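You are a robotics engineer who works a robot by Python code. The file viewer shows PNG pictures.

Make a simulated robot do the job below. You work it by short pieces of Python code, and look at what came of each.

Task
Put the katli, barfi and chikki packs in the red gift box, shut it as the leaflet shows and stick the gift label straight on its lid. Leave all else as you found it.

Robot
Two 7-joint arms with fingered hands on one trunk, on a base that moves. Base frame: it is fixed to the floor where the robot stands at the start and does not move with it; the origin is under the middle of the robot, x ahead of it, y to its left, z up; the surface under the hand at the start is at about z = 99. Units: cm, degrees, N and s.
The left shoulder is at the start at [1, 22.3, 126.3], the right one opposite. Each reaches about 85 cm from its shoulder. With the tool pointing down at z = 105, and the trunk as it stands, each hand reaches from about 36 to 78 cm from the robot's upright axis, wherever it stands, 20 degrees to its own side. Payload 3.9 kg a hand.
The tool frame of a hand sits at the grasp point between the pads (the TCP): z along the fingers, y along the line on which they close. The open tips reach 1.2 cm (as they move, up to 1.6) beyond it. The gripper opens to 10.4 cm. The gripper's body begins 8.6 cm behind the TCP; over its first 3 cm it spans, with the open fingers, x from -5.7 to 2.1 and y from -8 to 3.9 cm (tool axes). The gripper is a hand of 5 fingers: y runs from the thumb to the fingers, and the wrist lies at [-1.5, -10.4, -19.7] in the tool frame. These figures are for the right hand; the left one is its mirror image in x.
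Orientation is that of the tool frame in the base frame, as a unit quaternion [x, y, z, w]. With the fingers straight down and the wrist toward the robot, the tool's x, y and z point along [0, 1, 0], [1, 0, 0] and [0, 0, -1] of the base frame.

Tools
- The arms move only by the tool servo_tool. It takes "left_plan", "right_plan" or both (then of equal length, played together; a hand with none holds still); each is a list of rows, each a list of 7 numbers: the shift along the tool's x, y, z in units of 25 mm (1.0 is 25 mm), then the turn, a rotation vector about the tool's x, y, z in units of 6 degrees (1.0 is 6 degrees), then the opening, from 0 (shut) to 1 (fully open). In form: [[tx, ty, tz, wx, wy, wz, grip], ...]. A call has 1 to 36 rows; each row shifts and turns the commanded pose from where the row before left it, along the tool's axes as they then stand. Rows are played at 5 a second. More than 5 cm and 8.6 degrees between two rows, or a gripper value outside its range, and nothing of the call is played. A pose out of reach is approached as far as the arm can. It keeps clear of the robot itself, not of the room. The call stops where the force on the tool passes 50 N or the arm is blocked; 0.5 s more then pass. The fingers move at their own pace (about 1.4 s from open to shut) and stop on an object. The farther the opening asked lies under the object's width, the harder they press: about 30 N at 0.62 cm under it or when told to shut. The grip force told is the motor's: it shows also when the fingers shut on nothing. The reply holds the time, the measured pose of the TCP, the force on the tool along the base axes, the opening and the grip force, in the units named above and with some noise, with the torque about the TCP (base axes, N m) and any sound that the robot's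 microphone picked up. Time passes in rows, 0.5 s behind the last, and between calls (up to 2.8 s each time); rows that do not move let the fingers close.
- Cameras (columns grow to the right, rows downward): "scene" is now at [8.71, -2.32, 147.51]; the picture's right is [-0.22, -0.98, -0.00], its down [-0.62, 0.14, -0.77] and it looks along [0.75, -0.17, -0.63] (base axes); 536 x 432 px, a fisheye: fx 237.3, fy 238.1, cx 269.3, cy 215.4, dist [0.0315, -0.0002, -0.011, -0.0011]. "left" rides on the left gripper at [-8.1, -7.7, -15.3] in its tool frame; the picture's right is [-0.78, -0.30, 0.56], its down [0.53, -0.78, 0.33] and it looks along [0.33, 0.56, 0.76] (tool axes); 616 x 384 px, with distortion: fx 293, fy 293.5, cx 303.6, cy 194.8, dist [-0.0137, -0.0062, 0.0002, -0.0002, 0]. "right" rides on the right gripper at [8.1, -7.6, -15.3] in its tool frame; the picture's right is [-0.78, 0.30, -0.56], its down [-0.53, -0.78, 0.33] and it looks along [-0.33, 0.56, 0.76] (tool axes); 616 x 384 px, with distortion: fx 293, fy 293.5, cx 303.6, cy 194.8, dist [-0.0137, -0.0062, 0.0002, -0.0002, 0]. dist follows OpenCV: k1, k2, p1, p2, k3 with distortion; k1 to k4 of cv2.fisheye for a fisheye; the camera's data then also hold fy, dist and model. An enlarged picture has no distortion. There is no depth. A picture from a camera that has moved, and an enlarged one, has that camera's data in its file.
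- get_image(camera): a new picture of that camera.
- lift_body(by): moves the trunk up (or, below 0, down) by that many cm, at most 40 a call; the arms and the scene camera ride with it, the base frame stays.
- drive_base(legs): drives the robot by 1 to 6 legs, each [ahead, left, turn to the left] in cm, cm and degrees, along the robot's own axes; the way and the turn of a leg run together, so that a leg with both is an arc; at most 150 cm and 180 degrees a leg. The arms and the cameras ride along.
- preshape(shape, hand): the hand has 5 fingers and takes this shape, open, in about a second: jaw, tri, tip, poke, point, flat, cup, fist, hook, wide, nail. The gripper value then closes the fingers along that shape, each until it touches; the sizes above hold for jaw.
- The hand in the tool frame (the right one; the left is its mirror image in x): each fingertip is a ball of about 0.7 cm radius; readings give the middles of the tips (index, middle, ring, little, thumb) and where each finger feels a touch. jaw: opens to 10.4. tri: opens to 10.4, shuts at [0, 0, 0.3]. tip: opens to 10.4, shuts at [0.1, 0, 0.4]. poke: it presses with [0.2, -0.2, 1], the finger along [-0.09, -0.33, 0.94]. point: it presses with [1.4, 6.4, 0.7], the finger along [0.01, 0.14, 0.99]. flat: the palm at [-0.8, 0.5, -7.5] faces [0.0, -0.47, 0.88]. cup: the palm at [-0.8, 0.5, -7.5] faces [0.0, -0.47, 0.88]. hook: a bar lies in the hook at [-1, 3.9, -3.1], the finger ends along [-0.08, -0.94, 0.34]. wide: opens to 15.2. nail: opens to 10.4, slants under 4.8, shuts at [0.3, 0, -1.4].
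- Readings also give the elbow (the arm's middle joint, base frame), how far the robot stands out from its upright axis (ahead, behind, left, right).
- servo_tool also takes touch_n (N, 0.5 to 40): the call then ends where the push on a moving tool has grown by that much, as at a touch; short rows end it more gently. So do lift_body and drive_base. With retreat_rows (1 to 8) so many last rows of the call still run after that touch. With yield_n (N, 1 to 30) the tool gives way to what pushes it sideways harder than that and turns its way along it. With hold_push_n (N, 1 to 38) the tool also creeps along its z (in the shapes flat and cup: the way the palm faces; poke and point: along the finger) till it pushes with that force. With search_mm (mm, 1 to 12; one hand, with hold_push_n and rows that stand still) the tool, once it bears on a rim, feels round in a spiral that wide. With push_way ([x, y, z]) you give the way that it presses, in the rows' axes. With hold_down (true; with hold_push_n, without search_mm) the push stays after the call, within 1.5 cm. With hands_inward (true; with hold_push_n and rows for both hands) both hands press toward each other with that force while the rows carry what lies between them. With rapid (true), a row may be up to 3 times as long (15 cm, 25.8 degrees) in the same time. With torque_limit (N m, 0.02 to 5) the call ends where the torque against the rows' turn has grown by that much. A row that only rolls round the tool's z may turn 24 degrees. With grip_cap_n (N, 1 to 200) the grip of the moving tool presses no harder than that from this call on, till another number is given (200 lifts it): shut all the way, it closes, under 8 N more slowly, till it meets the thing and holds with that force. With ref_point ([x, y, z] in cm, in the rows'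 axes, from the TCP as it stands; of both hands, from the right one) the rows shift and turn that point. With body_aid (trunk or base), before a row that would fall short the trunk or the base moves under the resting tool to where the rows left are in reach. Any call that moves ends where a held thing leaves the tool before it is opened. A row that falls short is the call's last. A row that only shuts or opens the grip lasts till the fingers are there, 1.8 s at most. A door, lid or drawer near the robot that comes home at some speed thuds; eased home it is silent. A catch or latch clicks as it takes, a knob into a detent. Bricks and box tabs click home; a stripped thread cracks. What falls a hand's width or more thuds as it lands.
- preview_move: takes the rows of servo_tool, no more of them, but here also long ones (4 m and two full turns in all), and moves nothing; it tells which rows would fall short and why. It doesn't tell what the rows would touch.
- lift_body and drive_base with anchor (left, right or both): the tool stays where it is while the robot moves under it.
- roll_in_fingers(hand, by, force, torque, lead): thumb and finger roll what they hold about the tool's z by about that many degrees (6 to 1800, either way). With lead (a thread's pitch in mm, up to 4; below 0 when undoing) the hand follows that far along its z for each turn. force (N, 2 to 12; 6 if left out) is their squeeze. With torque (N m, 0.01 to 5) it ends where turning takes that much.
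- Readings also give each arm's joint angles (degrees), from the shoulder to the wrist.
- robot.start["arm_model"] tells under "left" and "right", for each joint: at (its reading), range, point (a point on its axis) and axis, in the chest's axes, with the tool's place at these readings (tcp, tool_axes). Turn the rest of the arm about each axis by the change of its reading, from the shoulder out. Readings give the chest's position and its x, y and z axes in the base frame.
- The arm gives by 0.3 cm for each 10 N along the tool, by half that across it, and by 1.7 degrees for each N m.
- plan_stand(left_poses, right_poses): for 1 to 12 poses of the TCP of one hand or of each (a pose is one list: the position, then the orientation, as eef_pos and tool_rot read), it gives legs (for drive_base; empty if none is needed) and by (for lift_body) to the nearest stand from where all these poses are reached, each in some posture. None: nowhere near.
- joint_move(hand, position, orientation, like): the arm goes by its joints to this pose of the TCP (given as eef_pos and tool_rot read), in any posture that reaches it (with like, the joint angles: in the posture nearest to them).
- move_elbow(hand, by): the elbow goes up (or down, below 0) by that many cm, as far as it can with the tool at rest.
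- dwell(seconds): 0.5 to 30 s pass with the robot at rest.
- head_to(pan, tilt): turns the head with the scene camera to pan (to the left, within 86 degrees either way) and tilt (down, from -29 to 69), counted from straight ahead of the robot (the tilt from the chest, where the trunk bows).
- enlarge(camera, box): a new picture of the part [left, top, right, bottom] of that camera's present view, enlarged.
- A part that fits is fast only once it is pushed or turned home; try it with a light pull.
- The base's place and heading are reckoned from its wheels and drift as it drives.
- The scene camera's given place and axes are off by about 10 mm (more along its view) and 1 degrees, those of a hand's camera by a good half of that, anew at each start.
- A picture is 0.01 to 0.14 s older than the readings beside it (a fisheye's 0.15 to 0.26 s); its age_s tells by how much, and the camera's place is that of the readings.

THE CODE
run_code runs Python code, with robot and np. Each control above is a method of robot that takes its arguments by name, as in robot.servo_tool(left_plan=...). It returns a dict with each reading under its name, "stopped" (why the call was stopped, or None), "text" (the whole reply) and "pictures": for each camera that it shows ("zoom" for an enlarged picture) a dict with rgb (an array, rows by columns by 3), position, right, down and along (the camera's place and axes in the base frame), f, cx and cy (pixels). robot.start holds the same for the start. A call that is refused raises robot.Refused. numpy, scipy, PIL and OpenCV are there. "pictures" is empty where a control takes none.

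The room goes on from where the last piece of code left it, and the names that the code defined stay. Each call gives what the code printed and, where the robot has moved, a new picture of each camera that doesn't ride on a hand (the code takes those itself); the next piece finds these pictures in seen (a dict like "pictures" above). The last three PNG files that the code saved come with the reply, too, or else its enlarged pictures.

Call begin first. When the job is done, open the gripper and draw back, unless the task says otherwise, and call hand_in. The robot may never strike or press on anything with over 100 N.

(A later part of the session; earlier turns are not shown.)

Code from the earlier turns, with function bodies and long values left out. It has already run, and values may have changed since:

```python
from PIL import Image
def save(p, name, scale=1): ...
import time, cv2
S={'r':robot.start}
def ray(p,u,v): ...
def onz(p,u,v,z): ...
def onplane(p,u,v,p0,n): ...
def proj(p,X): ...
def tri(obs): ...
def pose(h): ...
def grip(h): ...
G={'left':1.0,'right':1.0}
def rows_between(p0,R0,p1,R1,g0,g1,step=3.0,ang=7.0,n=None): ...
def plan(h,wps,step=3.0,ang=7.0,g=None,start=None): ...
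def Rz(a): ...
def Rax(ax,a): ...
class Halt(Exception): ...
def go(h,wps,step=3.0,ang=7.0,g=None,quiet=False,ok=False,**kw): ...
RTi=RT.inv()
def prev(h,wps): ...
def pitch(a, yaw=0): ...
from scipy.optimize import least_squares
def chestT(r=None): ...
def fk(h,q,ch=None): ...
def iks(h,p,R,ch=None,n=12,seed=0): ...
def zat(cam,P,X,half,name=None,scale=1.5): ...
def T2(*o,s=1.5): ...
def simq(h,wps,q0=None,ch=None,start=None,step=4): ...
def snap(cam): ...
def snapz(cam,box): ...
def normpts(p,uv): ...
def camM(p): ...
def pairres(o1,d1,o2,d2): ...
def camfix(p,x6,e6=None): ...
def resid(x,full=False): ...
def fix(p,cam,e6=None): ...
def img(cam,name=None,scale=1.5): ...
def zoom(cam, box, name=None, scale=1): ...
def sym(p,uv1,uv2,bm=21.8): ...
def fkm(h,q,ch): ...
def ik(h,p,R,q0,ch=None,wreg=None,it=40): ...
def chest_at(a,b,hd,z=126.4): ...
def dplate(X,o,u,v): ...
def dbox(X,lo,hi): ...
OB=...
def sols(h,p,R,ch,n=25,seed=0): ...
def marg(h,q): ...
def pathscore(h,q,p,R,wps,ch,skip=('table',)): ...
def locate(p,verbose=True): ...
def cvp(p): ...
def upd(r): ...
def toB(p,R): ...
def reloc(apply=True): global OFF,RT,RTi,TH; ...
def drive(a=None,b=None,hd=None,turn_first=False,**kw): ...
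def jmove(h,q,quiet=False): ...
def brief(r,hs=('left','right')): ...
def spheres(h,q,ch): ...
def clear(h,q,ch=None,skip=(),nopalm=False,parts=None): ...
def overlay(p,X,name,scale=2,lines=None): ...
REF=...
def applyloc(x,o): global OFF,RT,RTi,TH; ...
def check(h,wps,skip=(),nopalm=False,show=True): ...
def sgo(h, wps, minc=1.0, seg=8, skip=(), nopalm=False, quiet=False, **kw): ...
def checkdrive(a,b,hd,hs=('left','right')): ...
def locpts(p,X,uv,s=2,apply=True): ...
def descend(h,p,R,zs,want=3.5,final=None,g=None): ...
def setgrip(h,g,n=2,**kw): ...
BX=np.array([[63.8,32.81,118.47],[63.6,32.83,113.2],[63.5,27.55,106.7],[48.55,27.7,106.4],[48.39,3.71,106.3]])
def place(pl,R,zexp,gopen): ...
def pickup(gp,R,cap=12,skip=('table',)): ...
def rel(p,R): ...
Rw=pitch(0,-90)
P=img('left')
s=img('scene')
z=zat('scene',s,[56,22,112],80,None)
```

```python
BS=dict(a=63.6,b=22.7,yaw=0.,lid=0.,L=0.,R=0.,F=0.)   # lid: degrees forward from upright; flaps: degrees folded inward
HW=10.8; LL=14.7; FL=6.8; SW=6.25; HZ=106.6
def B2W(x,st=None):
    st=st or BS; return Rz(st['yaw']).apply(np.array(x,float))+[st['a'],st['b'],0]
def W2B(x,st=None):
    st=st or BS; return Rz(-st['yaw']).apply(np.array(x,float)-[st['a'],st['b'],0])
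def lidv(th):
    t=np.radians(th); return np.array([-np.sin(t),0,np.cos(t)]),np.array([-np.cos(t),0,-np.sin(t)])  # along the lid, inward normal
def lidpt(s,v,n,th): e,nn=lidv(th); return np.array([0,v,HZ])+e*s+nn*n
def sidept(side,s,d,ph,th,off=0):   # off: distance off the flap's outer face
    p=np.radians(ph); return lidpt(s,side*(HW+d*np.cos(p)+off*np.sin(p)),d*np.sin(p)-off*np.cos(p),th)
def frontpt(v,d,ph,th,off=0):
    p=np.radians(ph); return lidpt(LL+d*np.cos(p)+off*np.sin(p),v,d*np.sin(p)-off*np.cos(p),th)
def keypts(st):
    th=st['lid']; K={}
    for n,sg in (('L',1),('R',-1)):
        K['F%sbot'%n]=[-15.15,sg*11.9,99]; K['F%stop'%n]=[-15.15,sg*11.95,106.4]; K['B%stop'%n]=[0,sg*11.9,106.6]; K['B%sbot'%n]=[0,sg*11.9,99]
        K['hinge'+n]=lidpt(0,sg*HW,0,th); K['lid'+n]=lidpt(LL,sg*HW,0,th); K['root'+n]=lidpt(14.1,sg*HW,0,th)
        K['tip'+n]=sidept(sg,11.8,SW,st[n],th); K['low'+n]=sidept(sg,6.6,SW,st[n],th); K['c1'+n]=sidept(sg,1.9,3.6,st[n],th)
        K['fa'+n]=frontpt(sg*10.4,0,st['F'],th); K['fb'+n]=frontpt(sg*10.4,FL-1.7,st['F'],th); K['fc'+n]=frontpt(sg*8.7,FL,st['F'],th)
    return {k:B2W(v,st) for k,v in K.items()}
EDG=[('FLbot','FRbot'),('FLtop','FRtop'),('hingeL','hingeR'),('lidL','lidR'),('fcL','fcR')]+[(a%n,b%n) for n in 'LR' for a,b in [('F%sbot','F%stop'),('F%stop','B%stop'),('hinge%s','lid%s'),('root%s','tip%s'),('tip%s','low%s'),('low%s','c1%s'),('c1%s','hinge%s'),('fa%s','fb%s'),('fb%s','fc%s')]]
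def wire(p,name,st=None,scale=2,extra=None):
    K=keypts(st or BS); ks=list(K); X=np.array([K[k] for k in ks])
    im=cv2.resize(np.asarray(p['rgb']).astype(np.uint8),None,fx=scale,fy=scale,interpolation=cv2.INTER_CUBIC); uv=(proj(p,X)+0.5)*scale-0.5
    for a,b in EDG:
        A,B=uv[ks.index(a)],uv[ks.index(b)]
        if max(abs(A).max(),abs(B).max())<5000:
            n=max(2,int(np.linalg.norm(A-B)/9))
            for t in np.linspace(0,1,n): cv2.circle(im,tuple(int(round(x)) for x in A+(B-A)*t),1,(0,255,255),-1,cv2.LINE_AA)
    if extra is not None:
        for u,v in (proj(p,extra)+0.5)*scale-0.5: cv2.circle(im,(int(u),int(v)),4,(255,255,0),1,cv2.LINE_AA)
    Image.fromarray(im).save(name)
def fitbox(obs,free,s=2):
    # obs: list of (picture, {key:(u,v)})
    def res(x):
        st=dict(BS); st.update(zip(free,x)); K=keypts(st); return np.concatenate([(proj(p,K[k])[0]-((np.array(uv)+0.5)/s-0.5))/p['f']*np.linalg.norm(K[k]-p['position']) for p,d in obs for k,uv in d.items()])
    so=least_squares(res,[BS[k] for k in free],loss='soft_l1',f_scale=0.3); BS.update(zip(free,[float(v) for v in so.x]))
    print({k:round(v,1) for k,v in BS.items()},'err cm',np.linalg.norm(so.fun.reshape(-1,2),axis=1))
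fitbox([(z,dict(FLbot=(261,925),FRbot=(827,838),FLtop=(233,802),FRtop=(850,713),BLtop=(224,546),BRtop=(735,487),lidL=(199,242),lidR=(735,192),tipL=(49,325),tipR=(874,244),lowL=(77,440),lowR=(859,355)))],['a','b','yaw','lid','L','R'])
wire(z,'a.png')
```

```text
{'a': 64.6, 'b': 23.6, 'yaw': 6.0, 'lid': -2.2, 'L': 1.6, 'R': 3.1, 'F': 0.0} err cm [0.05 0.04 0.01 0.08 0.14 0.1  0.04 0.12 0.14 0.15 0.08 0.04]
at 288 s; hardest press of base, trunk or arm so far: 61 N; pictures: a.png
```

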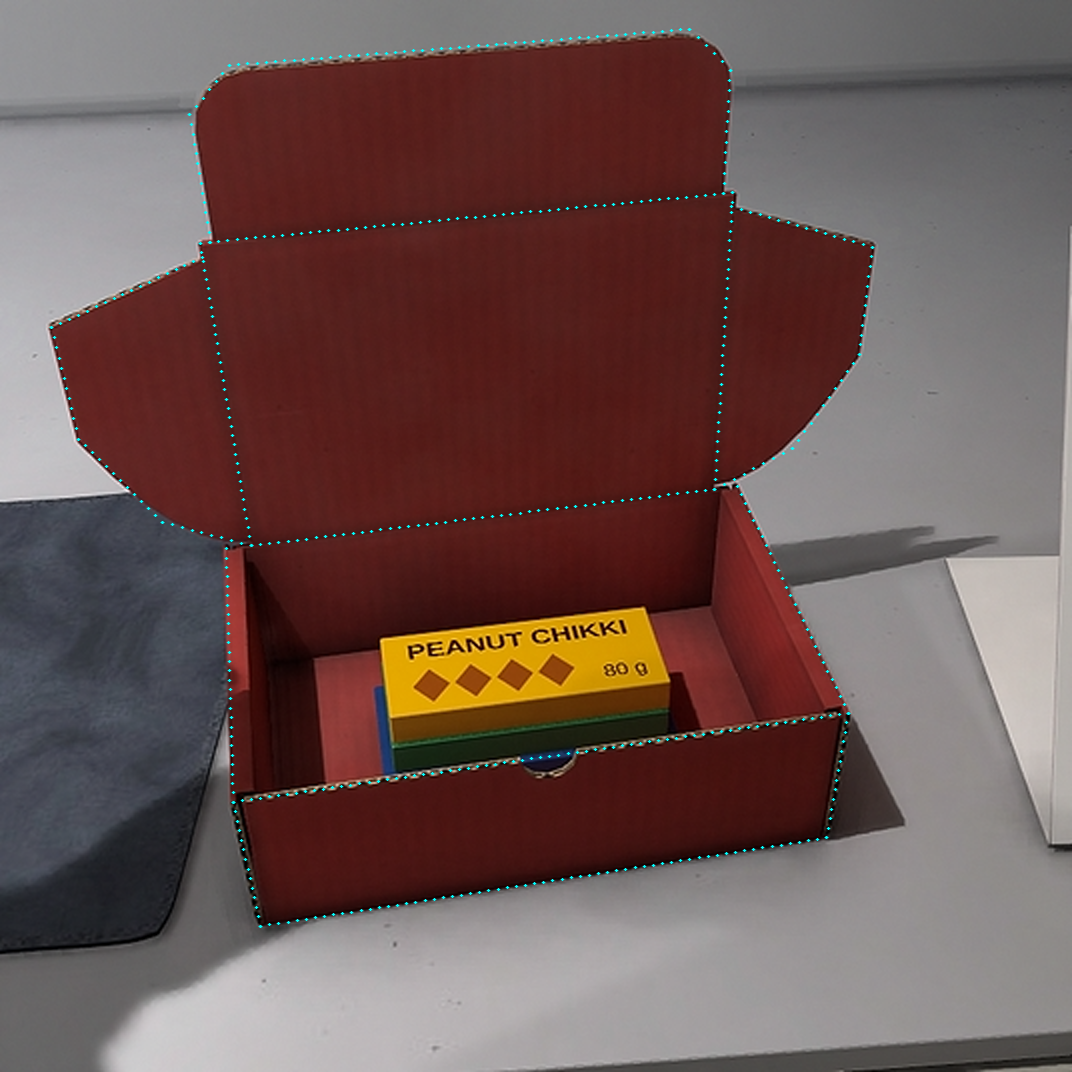

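```python
ims=[]
go('left',[([42,42,126],pitch(10,-80))],quiet=True)
upd(robot.head_to(pan=20,tilt=25))
for sh,g in [('point',1),('poke',1),('tip',0.0),('jaw',0.0),('flat',1),('hook',1)]:
    r=upd(robot.preshape(shape=sh,hand='left')); G['left']=1.0
    if g<1: r=upd(robot.servo_tool(left_plan=[[0,0,0,0,0,0,g]]*3))
    r=upd(robot.dwell(seconds=0.5))
    print(sh,r['left_fingertips'],r['left_gripper_width'],r['left_eef_pos'])
    s=img('scene'); zz=zat('scene',s,pose('left')[0]+[0,2,5],70,None); ims.append(zz['rgb'])
Image.fromarray(np.vstack([np.hstack(ims[:3]),np.hstack(ims[3:])])).save('a.png')
```

```text
point [[-1.42, 6.32, 0.02], [1.0, -0.73, -5.68], [2.51, -0.89, -6.35], [3.83, -1.01, -6.7], [-1.84, 3.05, -2.72]] 0.0 [ 42.08  41.89 125.94]
poke [[-0.1, -0.05, 0.32], [0.94, -0.3, -4.73], [2.53, -0.73, -5.5], [3.64, -0.93, -6.1], [-0.66, -0.3, -3.99]] 0.0 [ 42.08  41.89 125.94]
tip [[-0.05, 5.23, 0.42], [0.94, -0.3, -4.73], [2.5, -0.67, -5.6], [3.74, -0.89, -6.22], [0.03, -2.07, 0.24]] 6.46 [ 42.08  41.89 125.94]
jaw [[-0.6, 0.44, 0.47], [1.07, 0.19, 0.39], [2.68, 0.3, -0.02], [4.25, 0.56, -1.17], [0.1, -0.49, 0.15]] 0.0 [ 42.08  41.89 125.94]
flat [[-1.17, 9.71, -2.5], [1.08, 10.63, -1.95], [3.25, 9.81, -2.45], [5.44, 7.58, -3.63], [-4.07, 5.73, -4.7]] 0.0 [ 42.08  41.88 125.94]
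hook [[-0.79, 3.33, -1.63], [0.96, 3.69, -1.01], [2.89, 3.1, -1.49], [4.69, 2.16, -3.03], [-4.9, 4.82, -4.16]] 4.0 [ 42.08  41.89 125.94]
at 311 s; hardest press of base, trunk or arm so far: 61 N; pictures: scene, a.png
```

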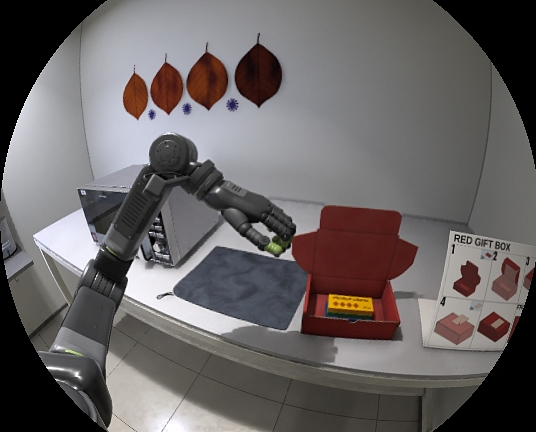

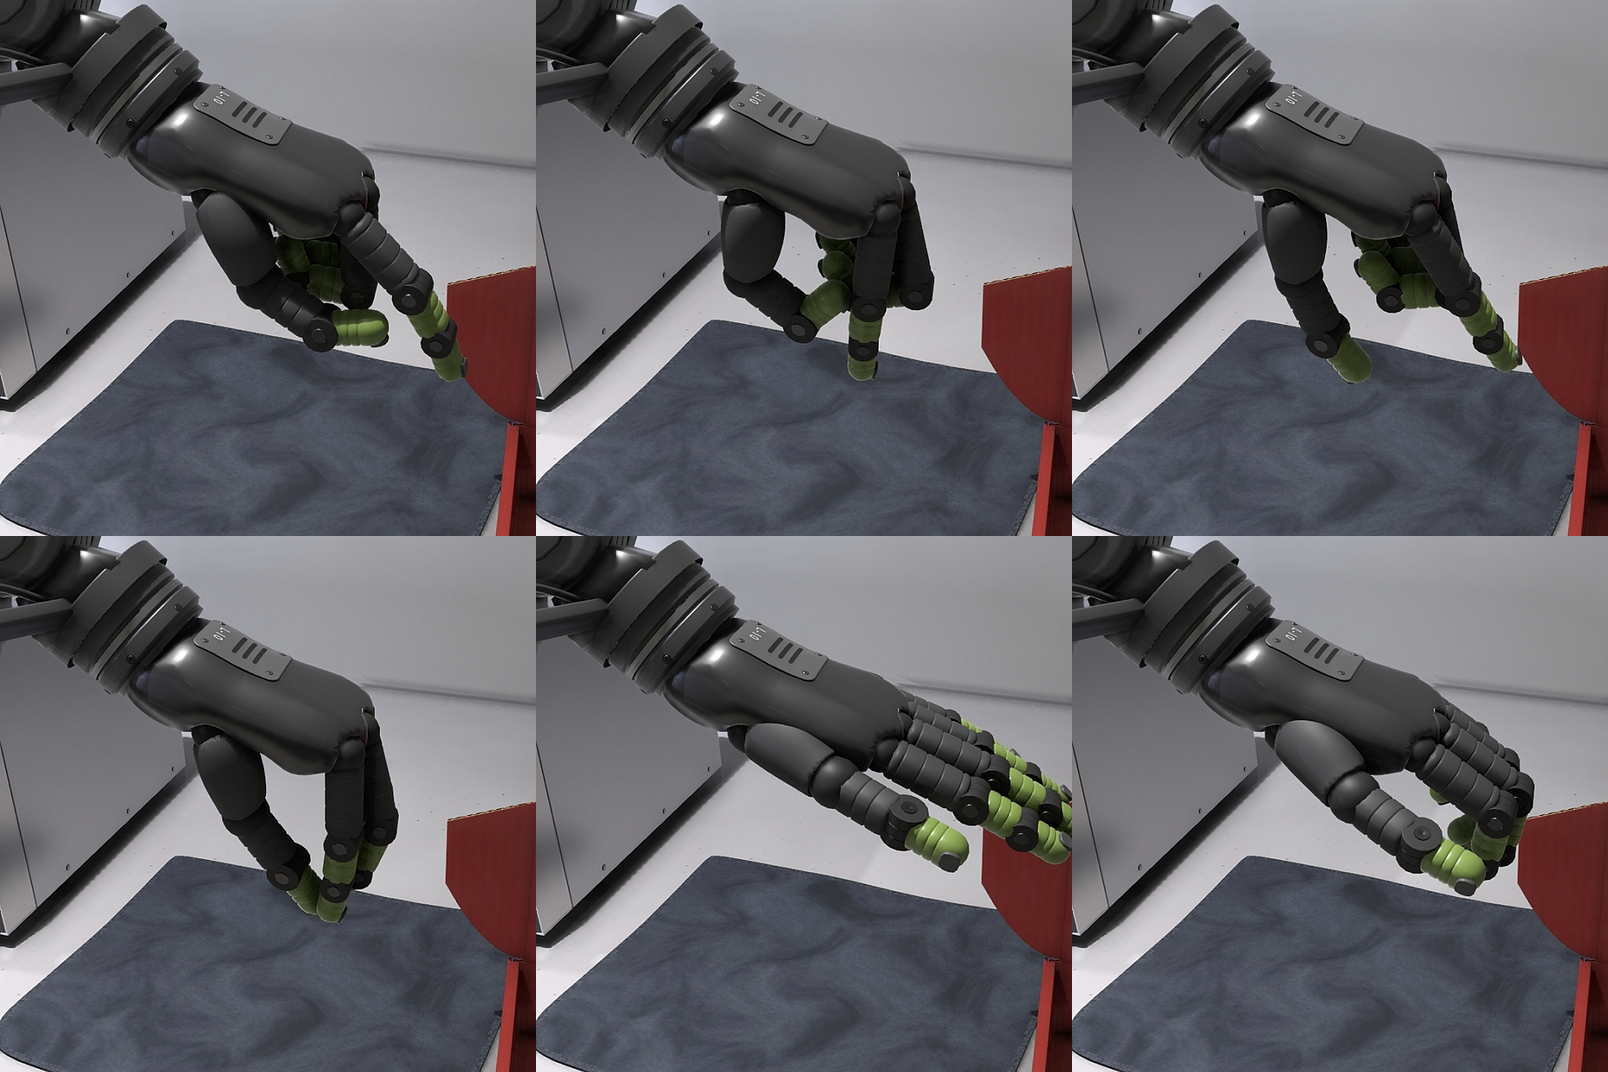

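```python
def shape(h,sh):
    r=upd(robot.preshape(shape=sh,hand=h)); G[h]=1.0; return r
shape('left','poke'); print(S['r']['left_fingertips'])
upd(robot.head_to(pan=-2,tilt=36))
TIP={'left':np.array([-0.1,-0.05,0.32]),'right':np.array([0.1,-0.05,0.32])}
def tipw(h,X,R): return (np.array(X)-R.apply(TIP[h]),R)
def look(name='a.png',half=80,c=None,draw=True):
    upd(robot.dwell(seconds=0.5)); s=img('scene'); z=zat('scene',s,c if c is not None else B2W([-6,0,113]),half,None)
    wire(z,name) if draw else save(z,name,2)
    return z
RL=pitch(45,-70)
p0=B2W(sidept(1,9.5,4.8,0,0,2.2))
sgo('left',[tipw('left',B2W([-5,24,122]),RL),tipw('left',B2W([3,23,118]),RL),tipw('left',p0,RL)])
z=look('a.png')
r=go('left',[tipw('left',B2W(sidept(1,9.5,4.8,ph,0,0.85)),RL) for ph in (0,15,30,45)],step=0.6)
z=look('b.png')
```

```text
[[-0.08, 0.71, 0.46], [0.98, -0.46, -4.39], [2.51, -0.72, -5.02], [3.8, -0.87, -5.6], [-0.97, 0.04, -3.8]]
check left clear (6.9, 'mw', 'wrist') margin 24 err 0.01 q end [ 59.  26. -20.  57. 107. -72. -65.] elbow [ 30.  60. 114.]
stopped=None t=321.1
 left pos [ 64.96  39.53 116.3 ] F [-0.16  0.27 -0.2 ] M [ 0.03  0.02 -0.04] w 0.01 gf 0.0 elbow [ 30.  61. 113.] q [ 58.  26. -20.  59. 106. -72. -64.]
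stopped=None t=324.2
 left pos [ 60.45  38.42 116.45] F [ 1.37  0.31 -0.4 ] M [ 0.01 -0.01 -0.01] w 0.01 gf 0.1 elbow [ 27.  63. 110.] q [ 50.  30. -18.  76. 105. -68. -55.]
  > left_touch: [[-0.98, 1.05, -2.42], -, -, -, [-0.98, -0.51, -3.44]]
at 325 s; hardest press of base, trunk or arm so far: 61 N; pictures: scene, a.png, b.png
```

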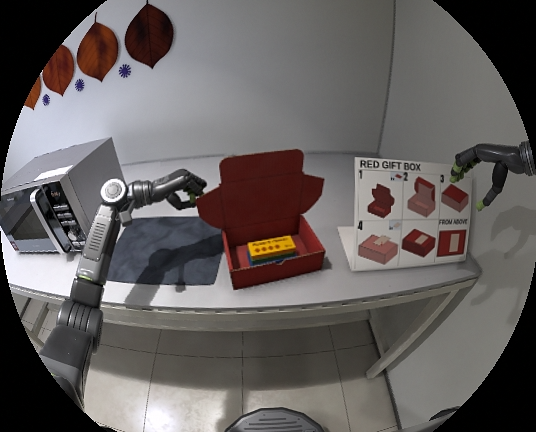

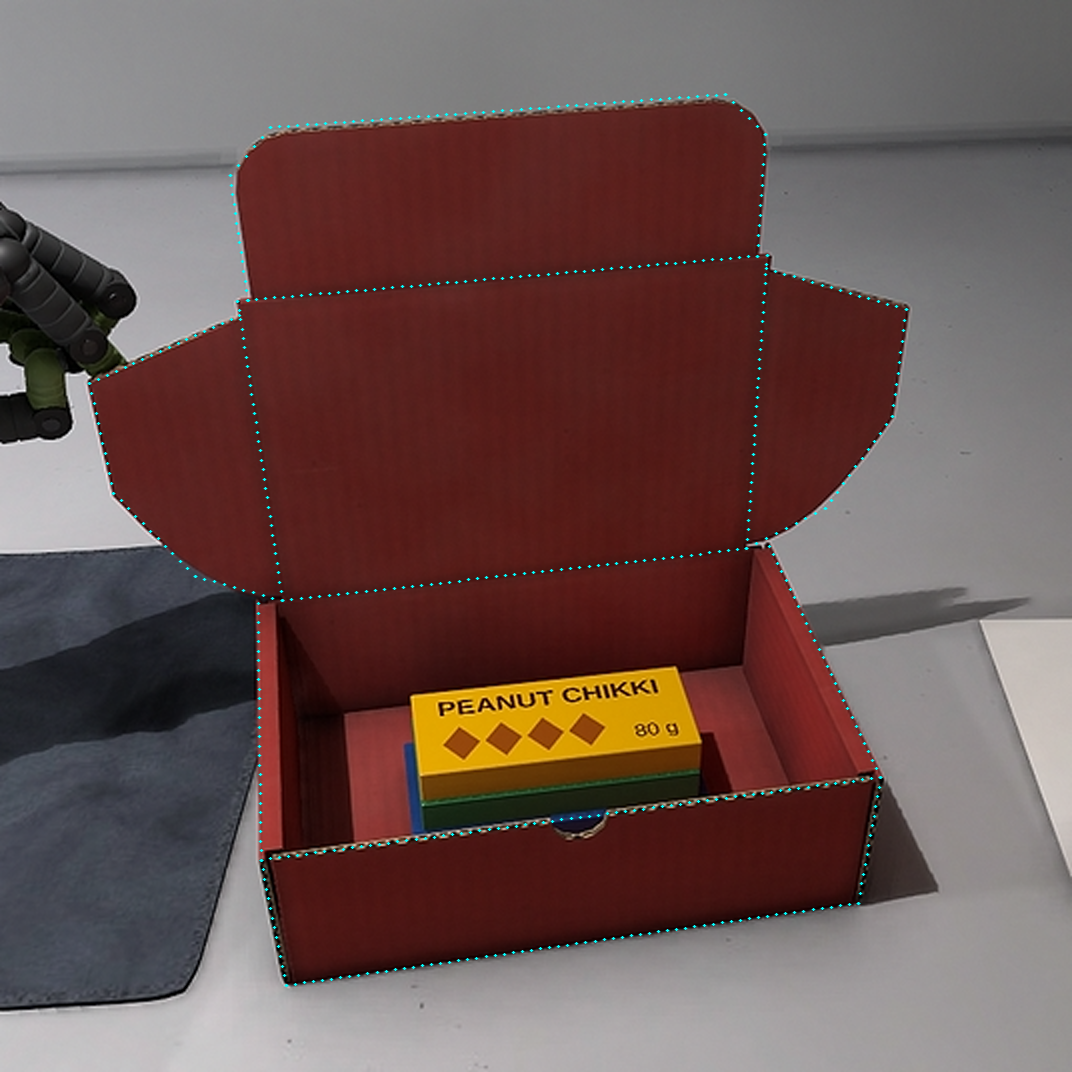

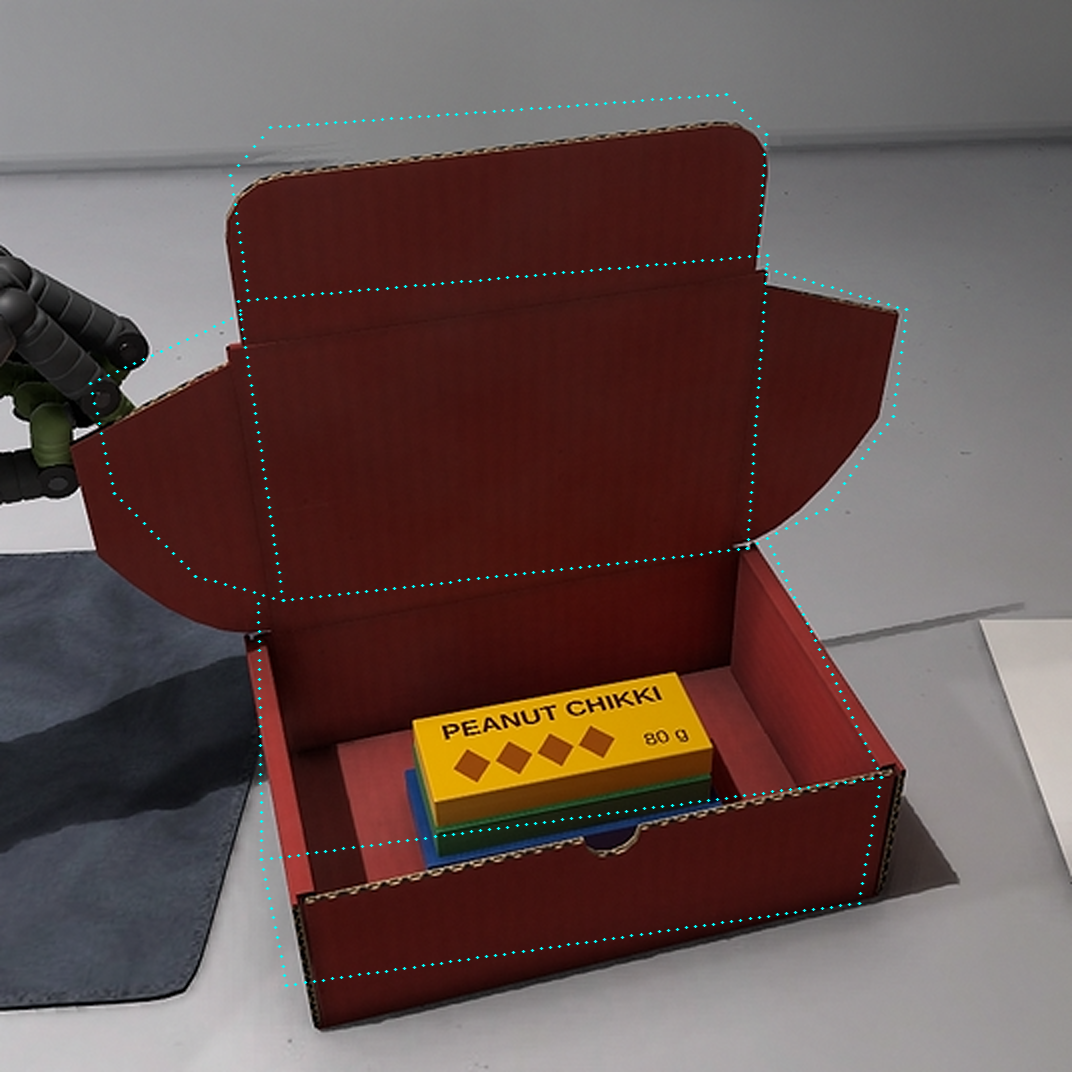

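```python
z1=z
fitbox([(z1,dict(FLbot=(318,1028),FRbot=(879,897),FLtop=(295,905),FRtop=(906,765),BLtop=(246,637),BRtop=(753,545),lidL=(227,346),lidR=(767,269),tipL=(70,446),tipR=(899,313),lowL=(97,553),lowR=(880,415)))],['a','b','yaw','lid','L','R'])
p,R=pose('left'); go('left',[(p+[2.5,2.0,0],R)],quiet=True)
z=look('a.png')
```

```text
{'a': 63.5, 'b': 24.1, 'yaw': 12.3, 'lid': 3.5, 'L': 6.1, 'R': 2.6, 'F': 0.0} err cm [0.06 0.14 0.05 0.17 0.07 0.11 0.04 0.14 0.11 0.14 0.1  0.08]
at 326 s; hardest press of base, trunk or arm so far: 61 N; pictures: scene, a.png
```

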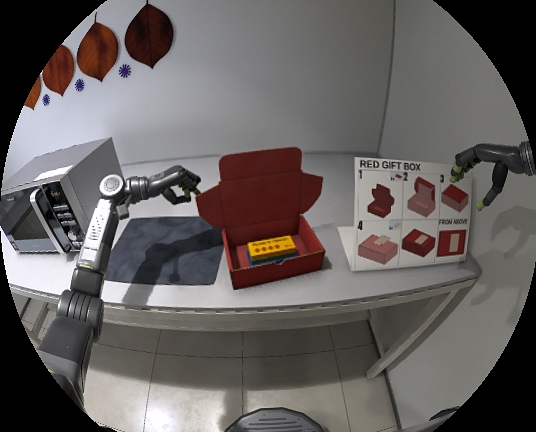

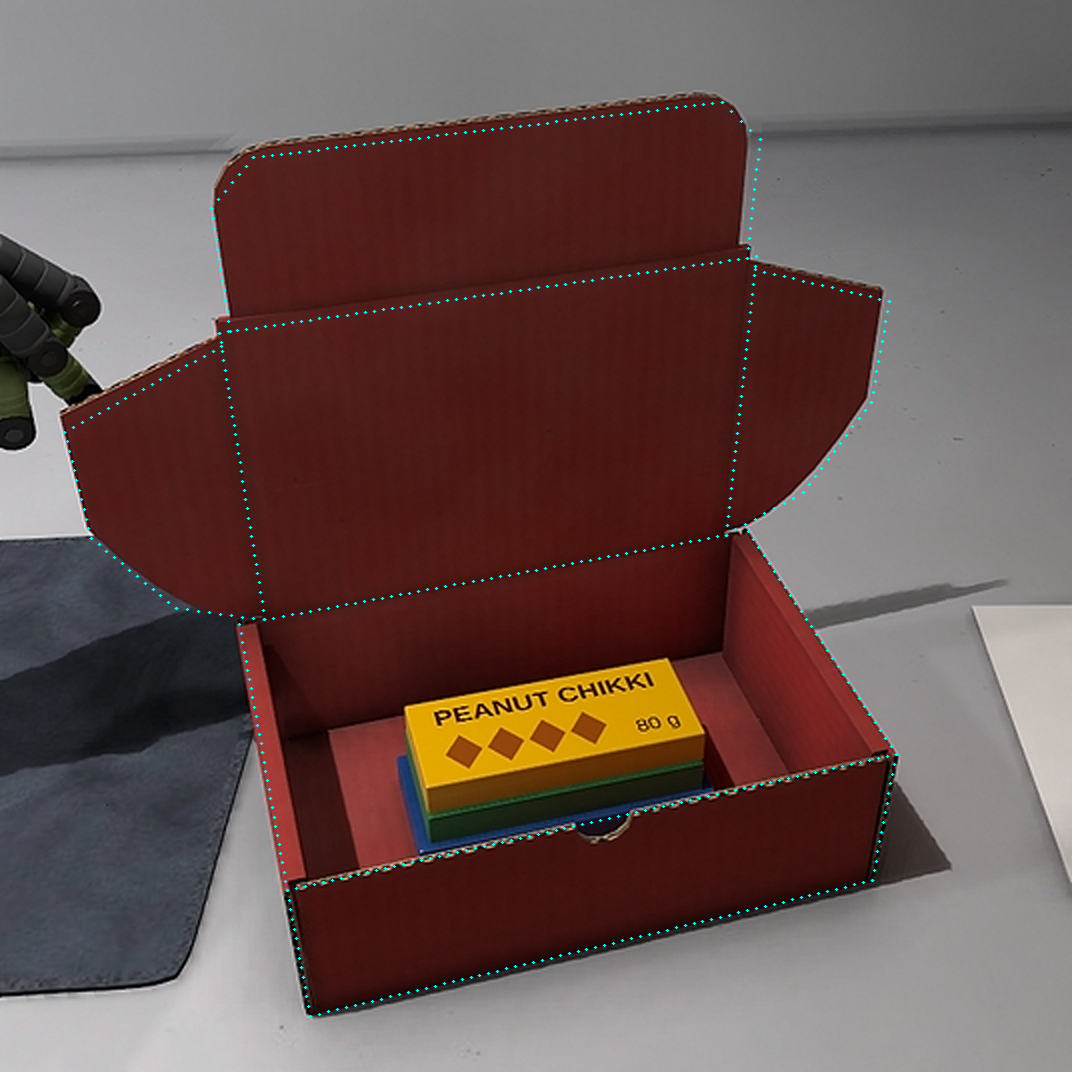

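```python
BS.update(lid=0.,L=0.,R=0.)
p,R=pose('left'); go('left',[(p+[2,4,0],R)],quiet=True)
def lidOB(X):
    Y=W2B(X); return np.minimum(dbox(Y,[-.3,-10.8,106],[.3,10.8,128.1]),dbox(Y,[-.3,-17,106],[.3,17,120.7]))
OB['lid']=lidOB
shape('right','jaw')
Rh=pitch(0,BS['yaw']); hp=B2W([0.15,1.0,123.0])
sgo('right',[([50,5,134],pitch(10,15)),(B2W([0,1,133]),Rh)],g=0.45)
P=img('right'); wire(P,'b.png')
check('right',[(hp,Rh)])
```

```text
check right clear (4.3, 'lid', 'tip') margin 11 err 0.01 q end [103.  -1. -54.  48.  54. -93.  28.] elbow [ 35.   4. 136.]
stopped=None t=338.7
 right pos [ 63.08  25.   133.18] F [-1.26  0.13  0.8 ] M [-0.03 -0.01  0.01] w 4.71 gf 0.1 elbow [ 35.   4. 137.] q [104.   0. -57.  49.  58. -92.  29.]
check right clear (-1.5, 'lid', 'palm') margin 23 err 0.0 q end [ 92.   6. -60.  64.  54. -88.  36.] elbow [ 36.   1. 129.]
at 339 s; hardest press of base, trunk or arm so far: 61 N; pictures: scene, b.png
```

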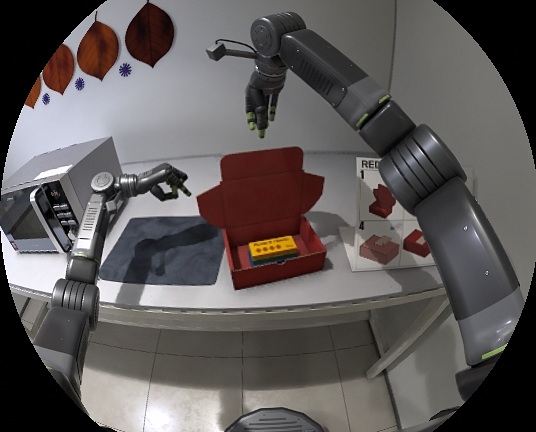

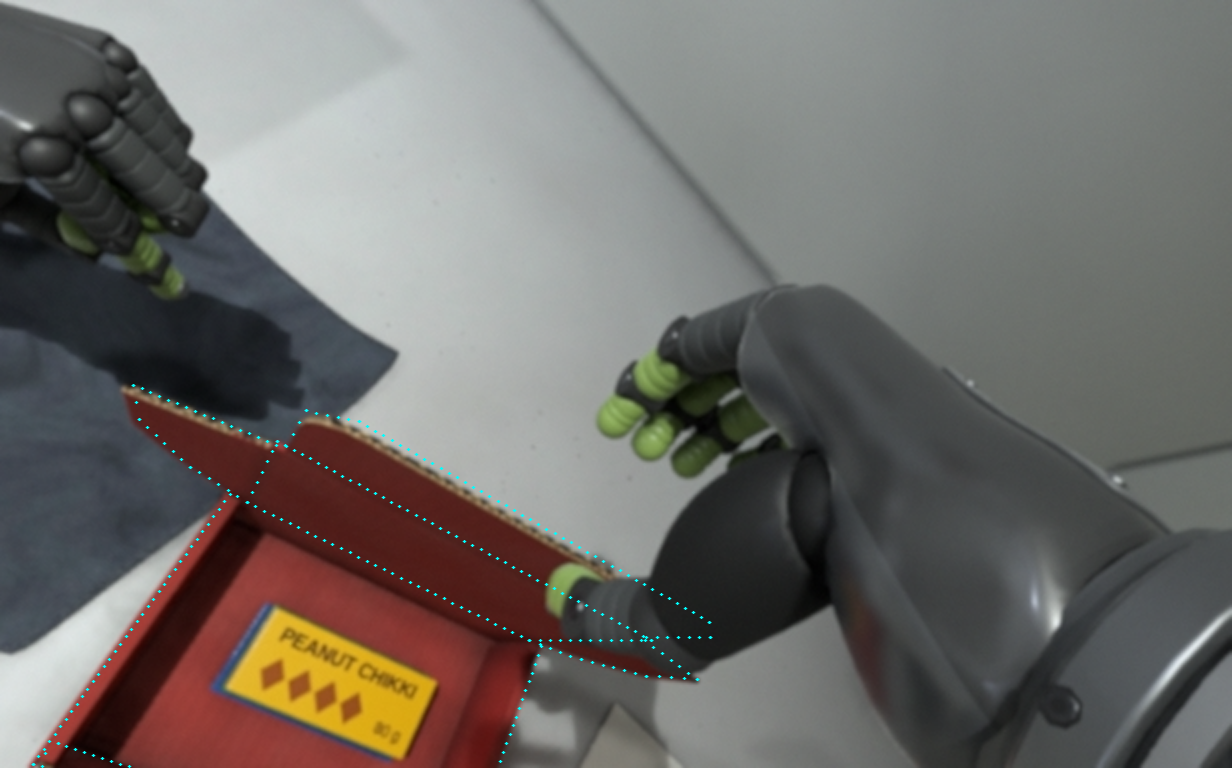

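```python
hp=B2W([-0.1,1.0,123.0])
r=go('right',[(hp,Rh)],step=1.0,touch_n=3)
r=setgrip('right',0.0,n=4,grip_cap_n=22); print(r['right_fingertips'])
z=look('a.png')
```

```text
stopped=None t=343.1
 right pos [ 63.46  25.16 122.83] F [ 0.29  0.07 -0.2 ] M [0.02 0.02 0.  ] w 4.71 gf 0.0 elbow [ 35.   0. 129.] q [ 92.   6. -61.  64.  54. -88.  37.]
stopped=None t=346.7
 right pos [ 63.56  25.14 122.89] F [ 0.   0.  -0.8] M [0.01 0.   0.09] w 0.00 gf 22.5 elbow [ 36.  -0. 129.] q [ 92.   7. -61.  65.  54. -88.  37.]
  > left_mean force: [-0.05, -0.08, -0.07]
  > right_mean force: [0.27, -0.1, 0.01]
  > right_touch: [[0.31, 0.01, 0.32], [-1.0, -0.09, 0.41], [-2.56, -0.16, -0.12], [-4.24, -0.34, -1.19], [-0.03, -0.29, 0.21]]
[[0.28, 0.42, 0.25], [-0.99, 0.41, 0.36], [-2.72, 0.29, -0.07], [-4.32, 0.33, -1.19], [-0.06, -0.82, 0.13]]
at 347 s; hardest press of base, trunk or arm so far: 61 N; pictures: scene, a.png
```

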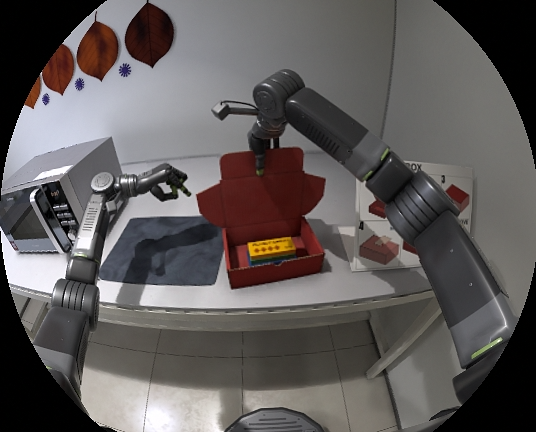

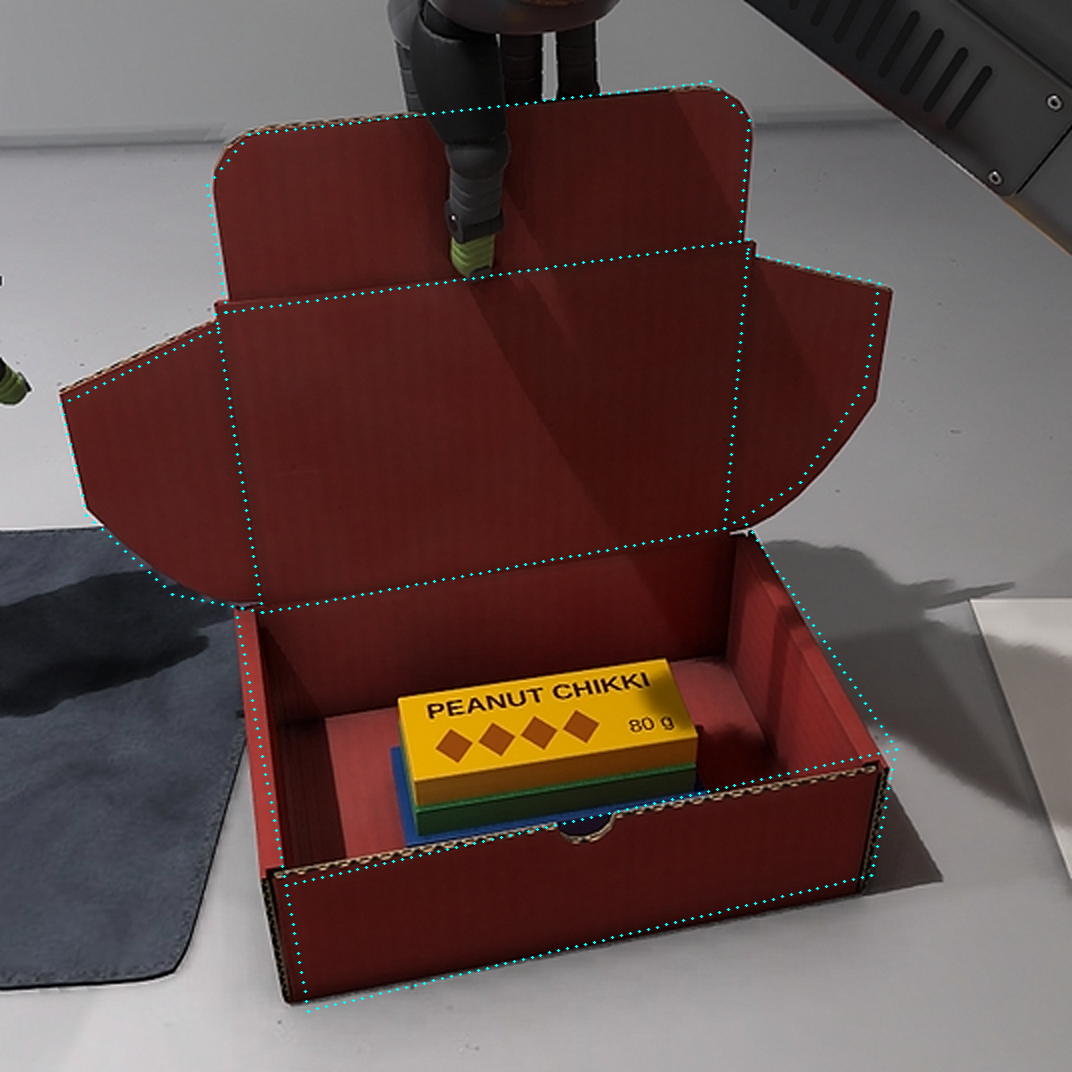

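```python
setgrip('right',0.25,n=2)
r=upd(robot.drive_base(legs=[[9,0,0]],anchor='both')); brief(r); print(r['base'])
upd(robot.head_to(pan=0,tilt=40))
r=setgrip('right',0.0,n=3,grip_cap_n=22)
z=look('a.png',half=90)
```

```text
stopped=None t=349.0
 right pos [ 63.41  24.96 122.94] F [ 0.71 -0.87  0.2 ] M [-0.02  0.03 -0.01] w 2.65 gf 0.1 elbow [ 36.   0. 129.] q [ 92.   7. -61.  65.  54. -88.  37.]
  > left_mean force: [-0.24, 0.12, 0.13]
  > right_mean force: [0.17, -0.31, -0.53]
stopped=None t=351.6
 left pos [ 65.04  44.59 116.5 ] F [0.42 0.4  0.2 ] M [-0.02  0.06  0.  ] w 0.01 gf 0.1 elbow [ 32.  66. 109.] q [ 42.  38. -11.  84. 110. -72. -54.]
 right pos [ 63.58  25.14 122.96] F [ 0.2   0.46 -0.5 ] M [0. 0. 0.] w 2.65 gf 0.2 elbow [ 45.  -4. 128.] q [ 90.  13. -61.  89.  56. -98.  52.]
[11.6  24.88 -0.62]
stopped=None t=354.9
 right pos [ 63.57  25.24 122.88] F [-0.68 -0.15  1.  ] M [ 0.04 -0.03  0.11] w 0.01 gf 21.6 elbow [ 45.  -4. 128.] q [ 90.  13. -61.  89.  56. -98.  51.]
  > left_mean force: [-0.02, -0.05, -0.08]
  > right_mean force: [0.02, -0.12, -0.07]
  > right_touch: [[0.91, -0.05, 0.42], [-0.97, -0.2, 0.28], [-2.84, -0.33, 0.1], [-4.14, -0.42, -1.18], [0.13, -0.4, 0.17]]
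at 355 s; hardest press of base, trunk or arm so far: 61 N; pictures: scene, a.png
```

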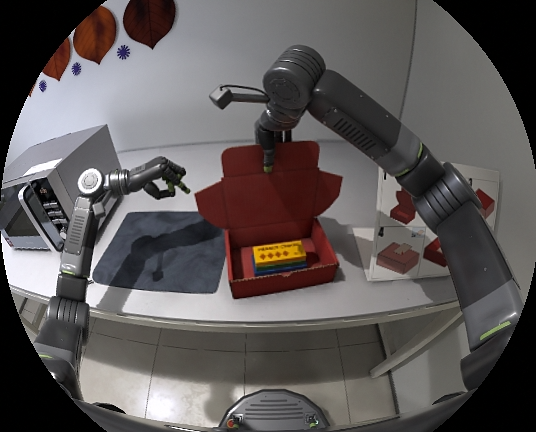

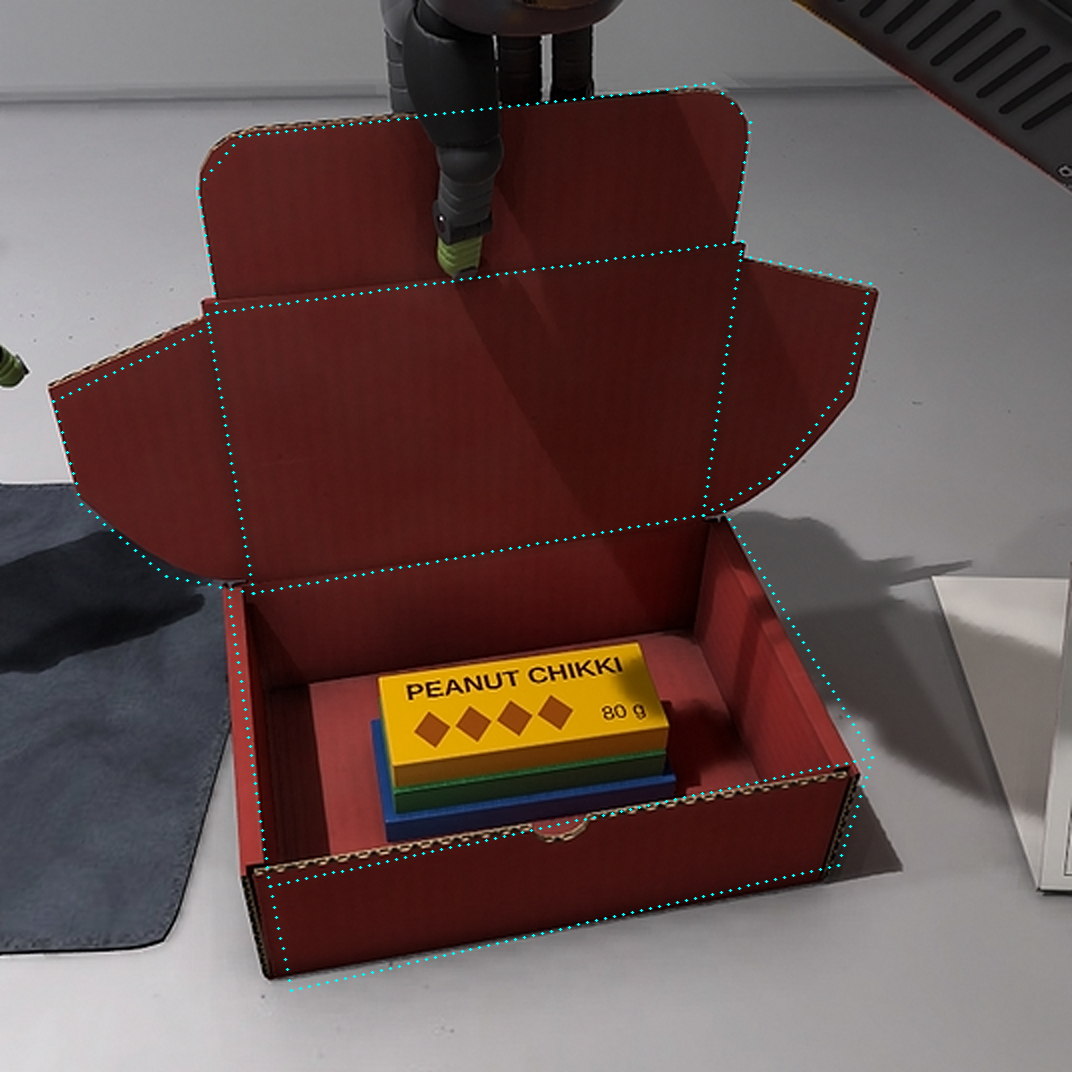

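```python
fitbox([(z,dict(FLbot=(268,979),FRbot=(826,878),FLtop=(243,874),FRtop=(860,768),BLtop=(223,586),BRtop=(725,517),lidL=(202,300),lidR=(745,242),tipL=(49,386),tipR=(878,289),lowL=(78,494),lowR=(854,399)))],['a','b','yaw','lid'])
def sideR(side,ph):
    y=np.interp(ph,[0,60,100,160],[-108,-100,-78,-35]); pt=np.interp(ph,[0,90,160],[35,40,48])
    return pitch(pt,BS['yaw']+side*y)
def sidewp(side,ph,off=0.85,s=9.8,d=4.9):
    h='left' if side>0 else 'right'; return tipw(h,B2W(sidept(side,s,d,ph,BS['lid'],off)),sideR(side,ph))
TIP['left']=np.array(S['r']['left_fingertips'][0]); print(TIP)
check('left',[sidewp(1,0,2.2)]+[sidewp(1,ph) for ph in range(0,161,20)],skip=('lid',))
sgo('left',[sidewp(1,0,2.2)],skip=('lid',))
for ph in (0,10,20,35,50):
    r=go('left',[sidewp(1,ph)],step=0.5,ang=4,quiet=True); r=upd(robot.dwell(seconds=0.5)); print(ph,RTi.apply(r['left_mean force']),RTi.apply(r['right_mean force']),r['right_moment'],r.get('left_touch'))
z=look('a.png',half=90)
```

```text
{'a': 63.5, 'b': 24.2, 'yaw': 9.5, 'lid': -0.3, 'L': 0.0, 'R': 0.0, 'F': 0.0} err cm [0.02 0.07 0.07 0.13 0.13 0.06 0.17 0.17 0.1  0.19 0.2  0.34]
{'left': array([-0.13, -0.06,  0.33]), 'right': array([ 0.1 , -0.05,  0.32])}
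check left clear (5.8, 'table', 'upper') margin 11 err 0.01 q end [ 26.  19. -25. 133.  11. -62.  21.] elbow [29. 57. 99.]
check left clear (6.4, 'table', 'upper') margin 16 err 0.0 q end [ 62.  29. -24.  63. 113. -99. -65.] elbow [ 40.  62. 115.]
stopped=None t=358.2
 left pos [ 63.41  39.82 116.55] F [ 0.   0.  -1.4] M [-0.01  0.04  0.02] w 0.01 gf 0.1 elbow [ 40.  62. 115.] q [ 61.  28. -23.  64. 113. -99. -64.]
  > right_touch: [[0.41, -0.05, 0.42], [-1.17, -0.16, 0.33], [-2.67, -0.38, 0.03], -, [0.08, -0.36, 0.19]]
0 [ 0.66 -0.39 -0.35] [-1.58  0.29  0.37] [0.05 0.01 0.14] [[-1.02, 0.92, -1.52], None, None, None, None]
10 [1.52 0.42 0.11] [-1.35  0.33  0.01] [-0.01  0.04  0.15] [[-1.07, 0.8, -1.37], None, None, None, None]
20 [ 1.74  1.09 -0.46] [-1.54 -0.21  0.08] [0.02 0.03 0.22] [[-1.0, 1.21, -1.37], None, None, None, None]
35 [ 1.24  2.21 -0.02] [-1.79 -0.95 -0.29] [0.01 0.03 0.22] [[-0.61, 0.53, 0.38], None, None, None, None]
50 [ 1.8   1.41 -0.35] [-1.63 -2.05 -0.01] [0.01 0.06 0.3 ] [[-0.48, 0.55, 1.16], None, None, None, None]
at 366 s; hardest press of base, trunk or arm so far: 61 N; pictures: scene, a.png
```

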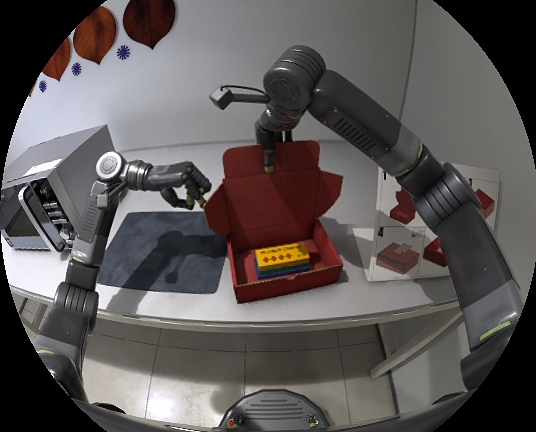

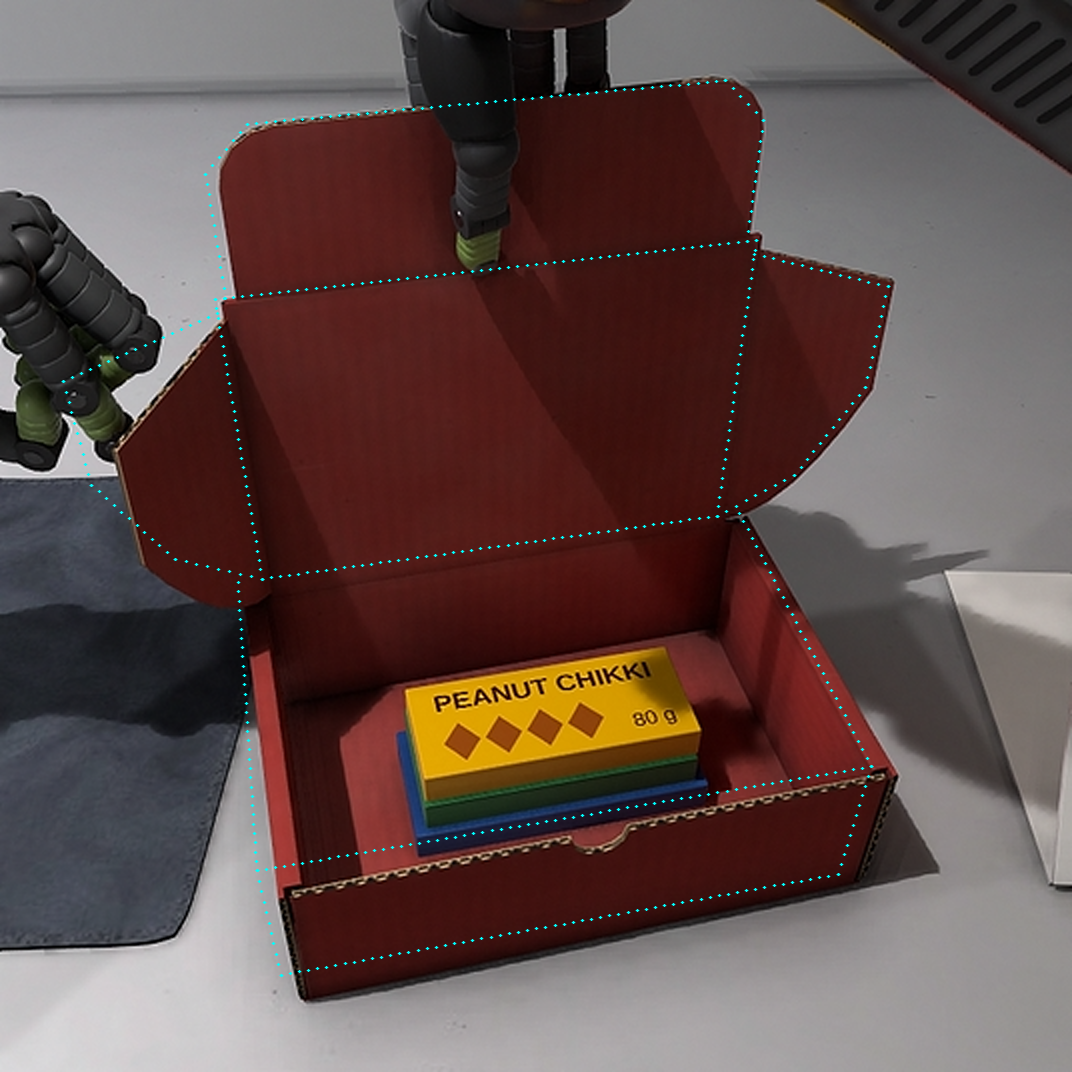

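```python
fitbox([(z,dict(FLbot=(303,1001),FRbot=(859,882),FLtop=(281,893),FRtop=(898,775),BRtop=(743,519),lidL=(221,302),lidR=(762,234),tipL=(115,447),tipR=(893,279),lowL=(143,566),lowR=(872,389)))],['a','b','yaw','lid','L'])
r=upd(robot.move_elbow(hand='left',by=8)); brief(r,('left',))
def foldside(side,phs,**k):
    h='left' if side>0 else 'right'; o='right' if side>0 else 'left'
    for ph in phs:
        w=sidewp(side,ph,**k); c,m,e=check(h,[w],skip=('lid',),show=False)
        if c<1.5 or e>0.5: check(h,[w],skip=('lid',)); raise Halt('unsafe')
        r=go(h,[w],step=0.5,ang=4,quiet=True); r=upd(robot.dwell(seconds=0.5)); print(ph,RTi.apply(r[h+'_mean force']),RTi.apply(r[o+'_mean force']),r[o+'_moment'],r.get(h+'_touch'),np.round(r[h+'_elbow']))
foldside(1,(60,75,90,105,120))
z=look('a.png',half=90)
```

```text
{'a': 62.7, 'b': 23.7, 'yaw': 11.3, 'lid': -3.5, 'L': 44.3, 'R': 0.0, 'F': 0.0} err cm [0.03 0.03 0.14 0.12 0.27 0.13 0.16 0.09 0.19 0.25 0.14]
stopped=None t=367.6
 left pos [ 58.15  38.13 116.81] F [ 0.68  2.   -0.2 ] M [-0.    0.01 -0.01] w 0.01 gf 0.1 elbow [ 34.  71. 118.] q [ 64.  50. -52.  87. 138. -69. -66.]
  > left_touch: [[-0.35, 0.59, 1.06], -, -, -, -]
  > right_touch: [[0.53, -0.15, 0.31], [-1.02, -0.15, 0.4], [-2.78, -0.31, 0.03], [-4.36, -0.31, -1.16], [-0.07, -0.49, 0.28]]
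60 [ 1.21  1.83 -0.04] [-1.43 -1.32 -0.09] [0.05 0.08 0.36] [[-0.4, 0.76, 1.13], None, None, None, None] [ 33.  73. 118.]
75 [ 0.55  2.28 -0.35] [-0.52 -2.79  0.1 ] [0.05 0.07 0.3 ] [[-0.4, 0.63, 1.11], None, None, None, None] [ 31.  73. 118.]
90 [-0.49  1.69 -0.49] [-0.24 -2.36 -0.01] [0.1  0.05 0.22] [[-0.48, 0.73, 1.12], None, None, None, None] [ 29.  75. 119.]
105 [-0.39  1.59 -0.4 ] [ 0.07 -2.33  0.05] [0.06 0.1  0.23] [[-0.4, 0.69, 1.09], None, None, None, None] [ 29.  75. 121.]
120 [-0.83  1.19 -0.38] [ 0.27 -1.86  0.38] [0.07 0.01 0.13] [[-0.38, 0.71, 1.14], None, None, None, None] [ 29.  75. 121.]
at 376 s; hardest press of base, trunk or arm so far: 61 N; pictures: scene, a.png
```

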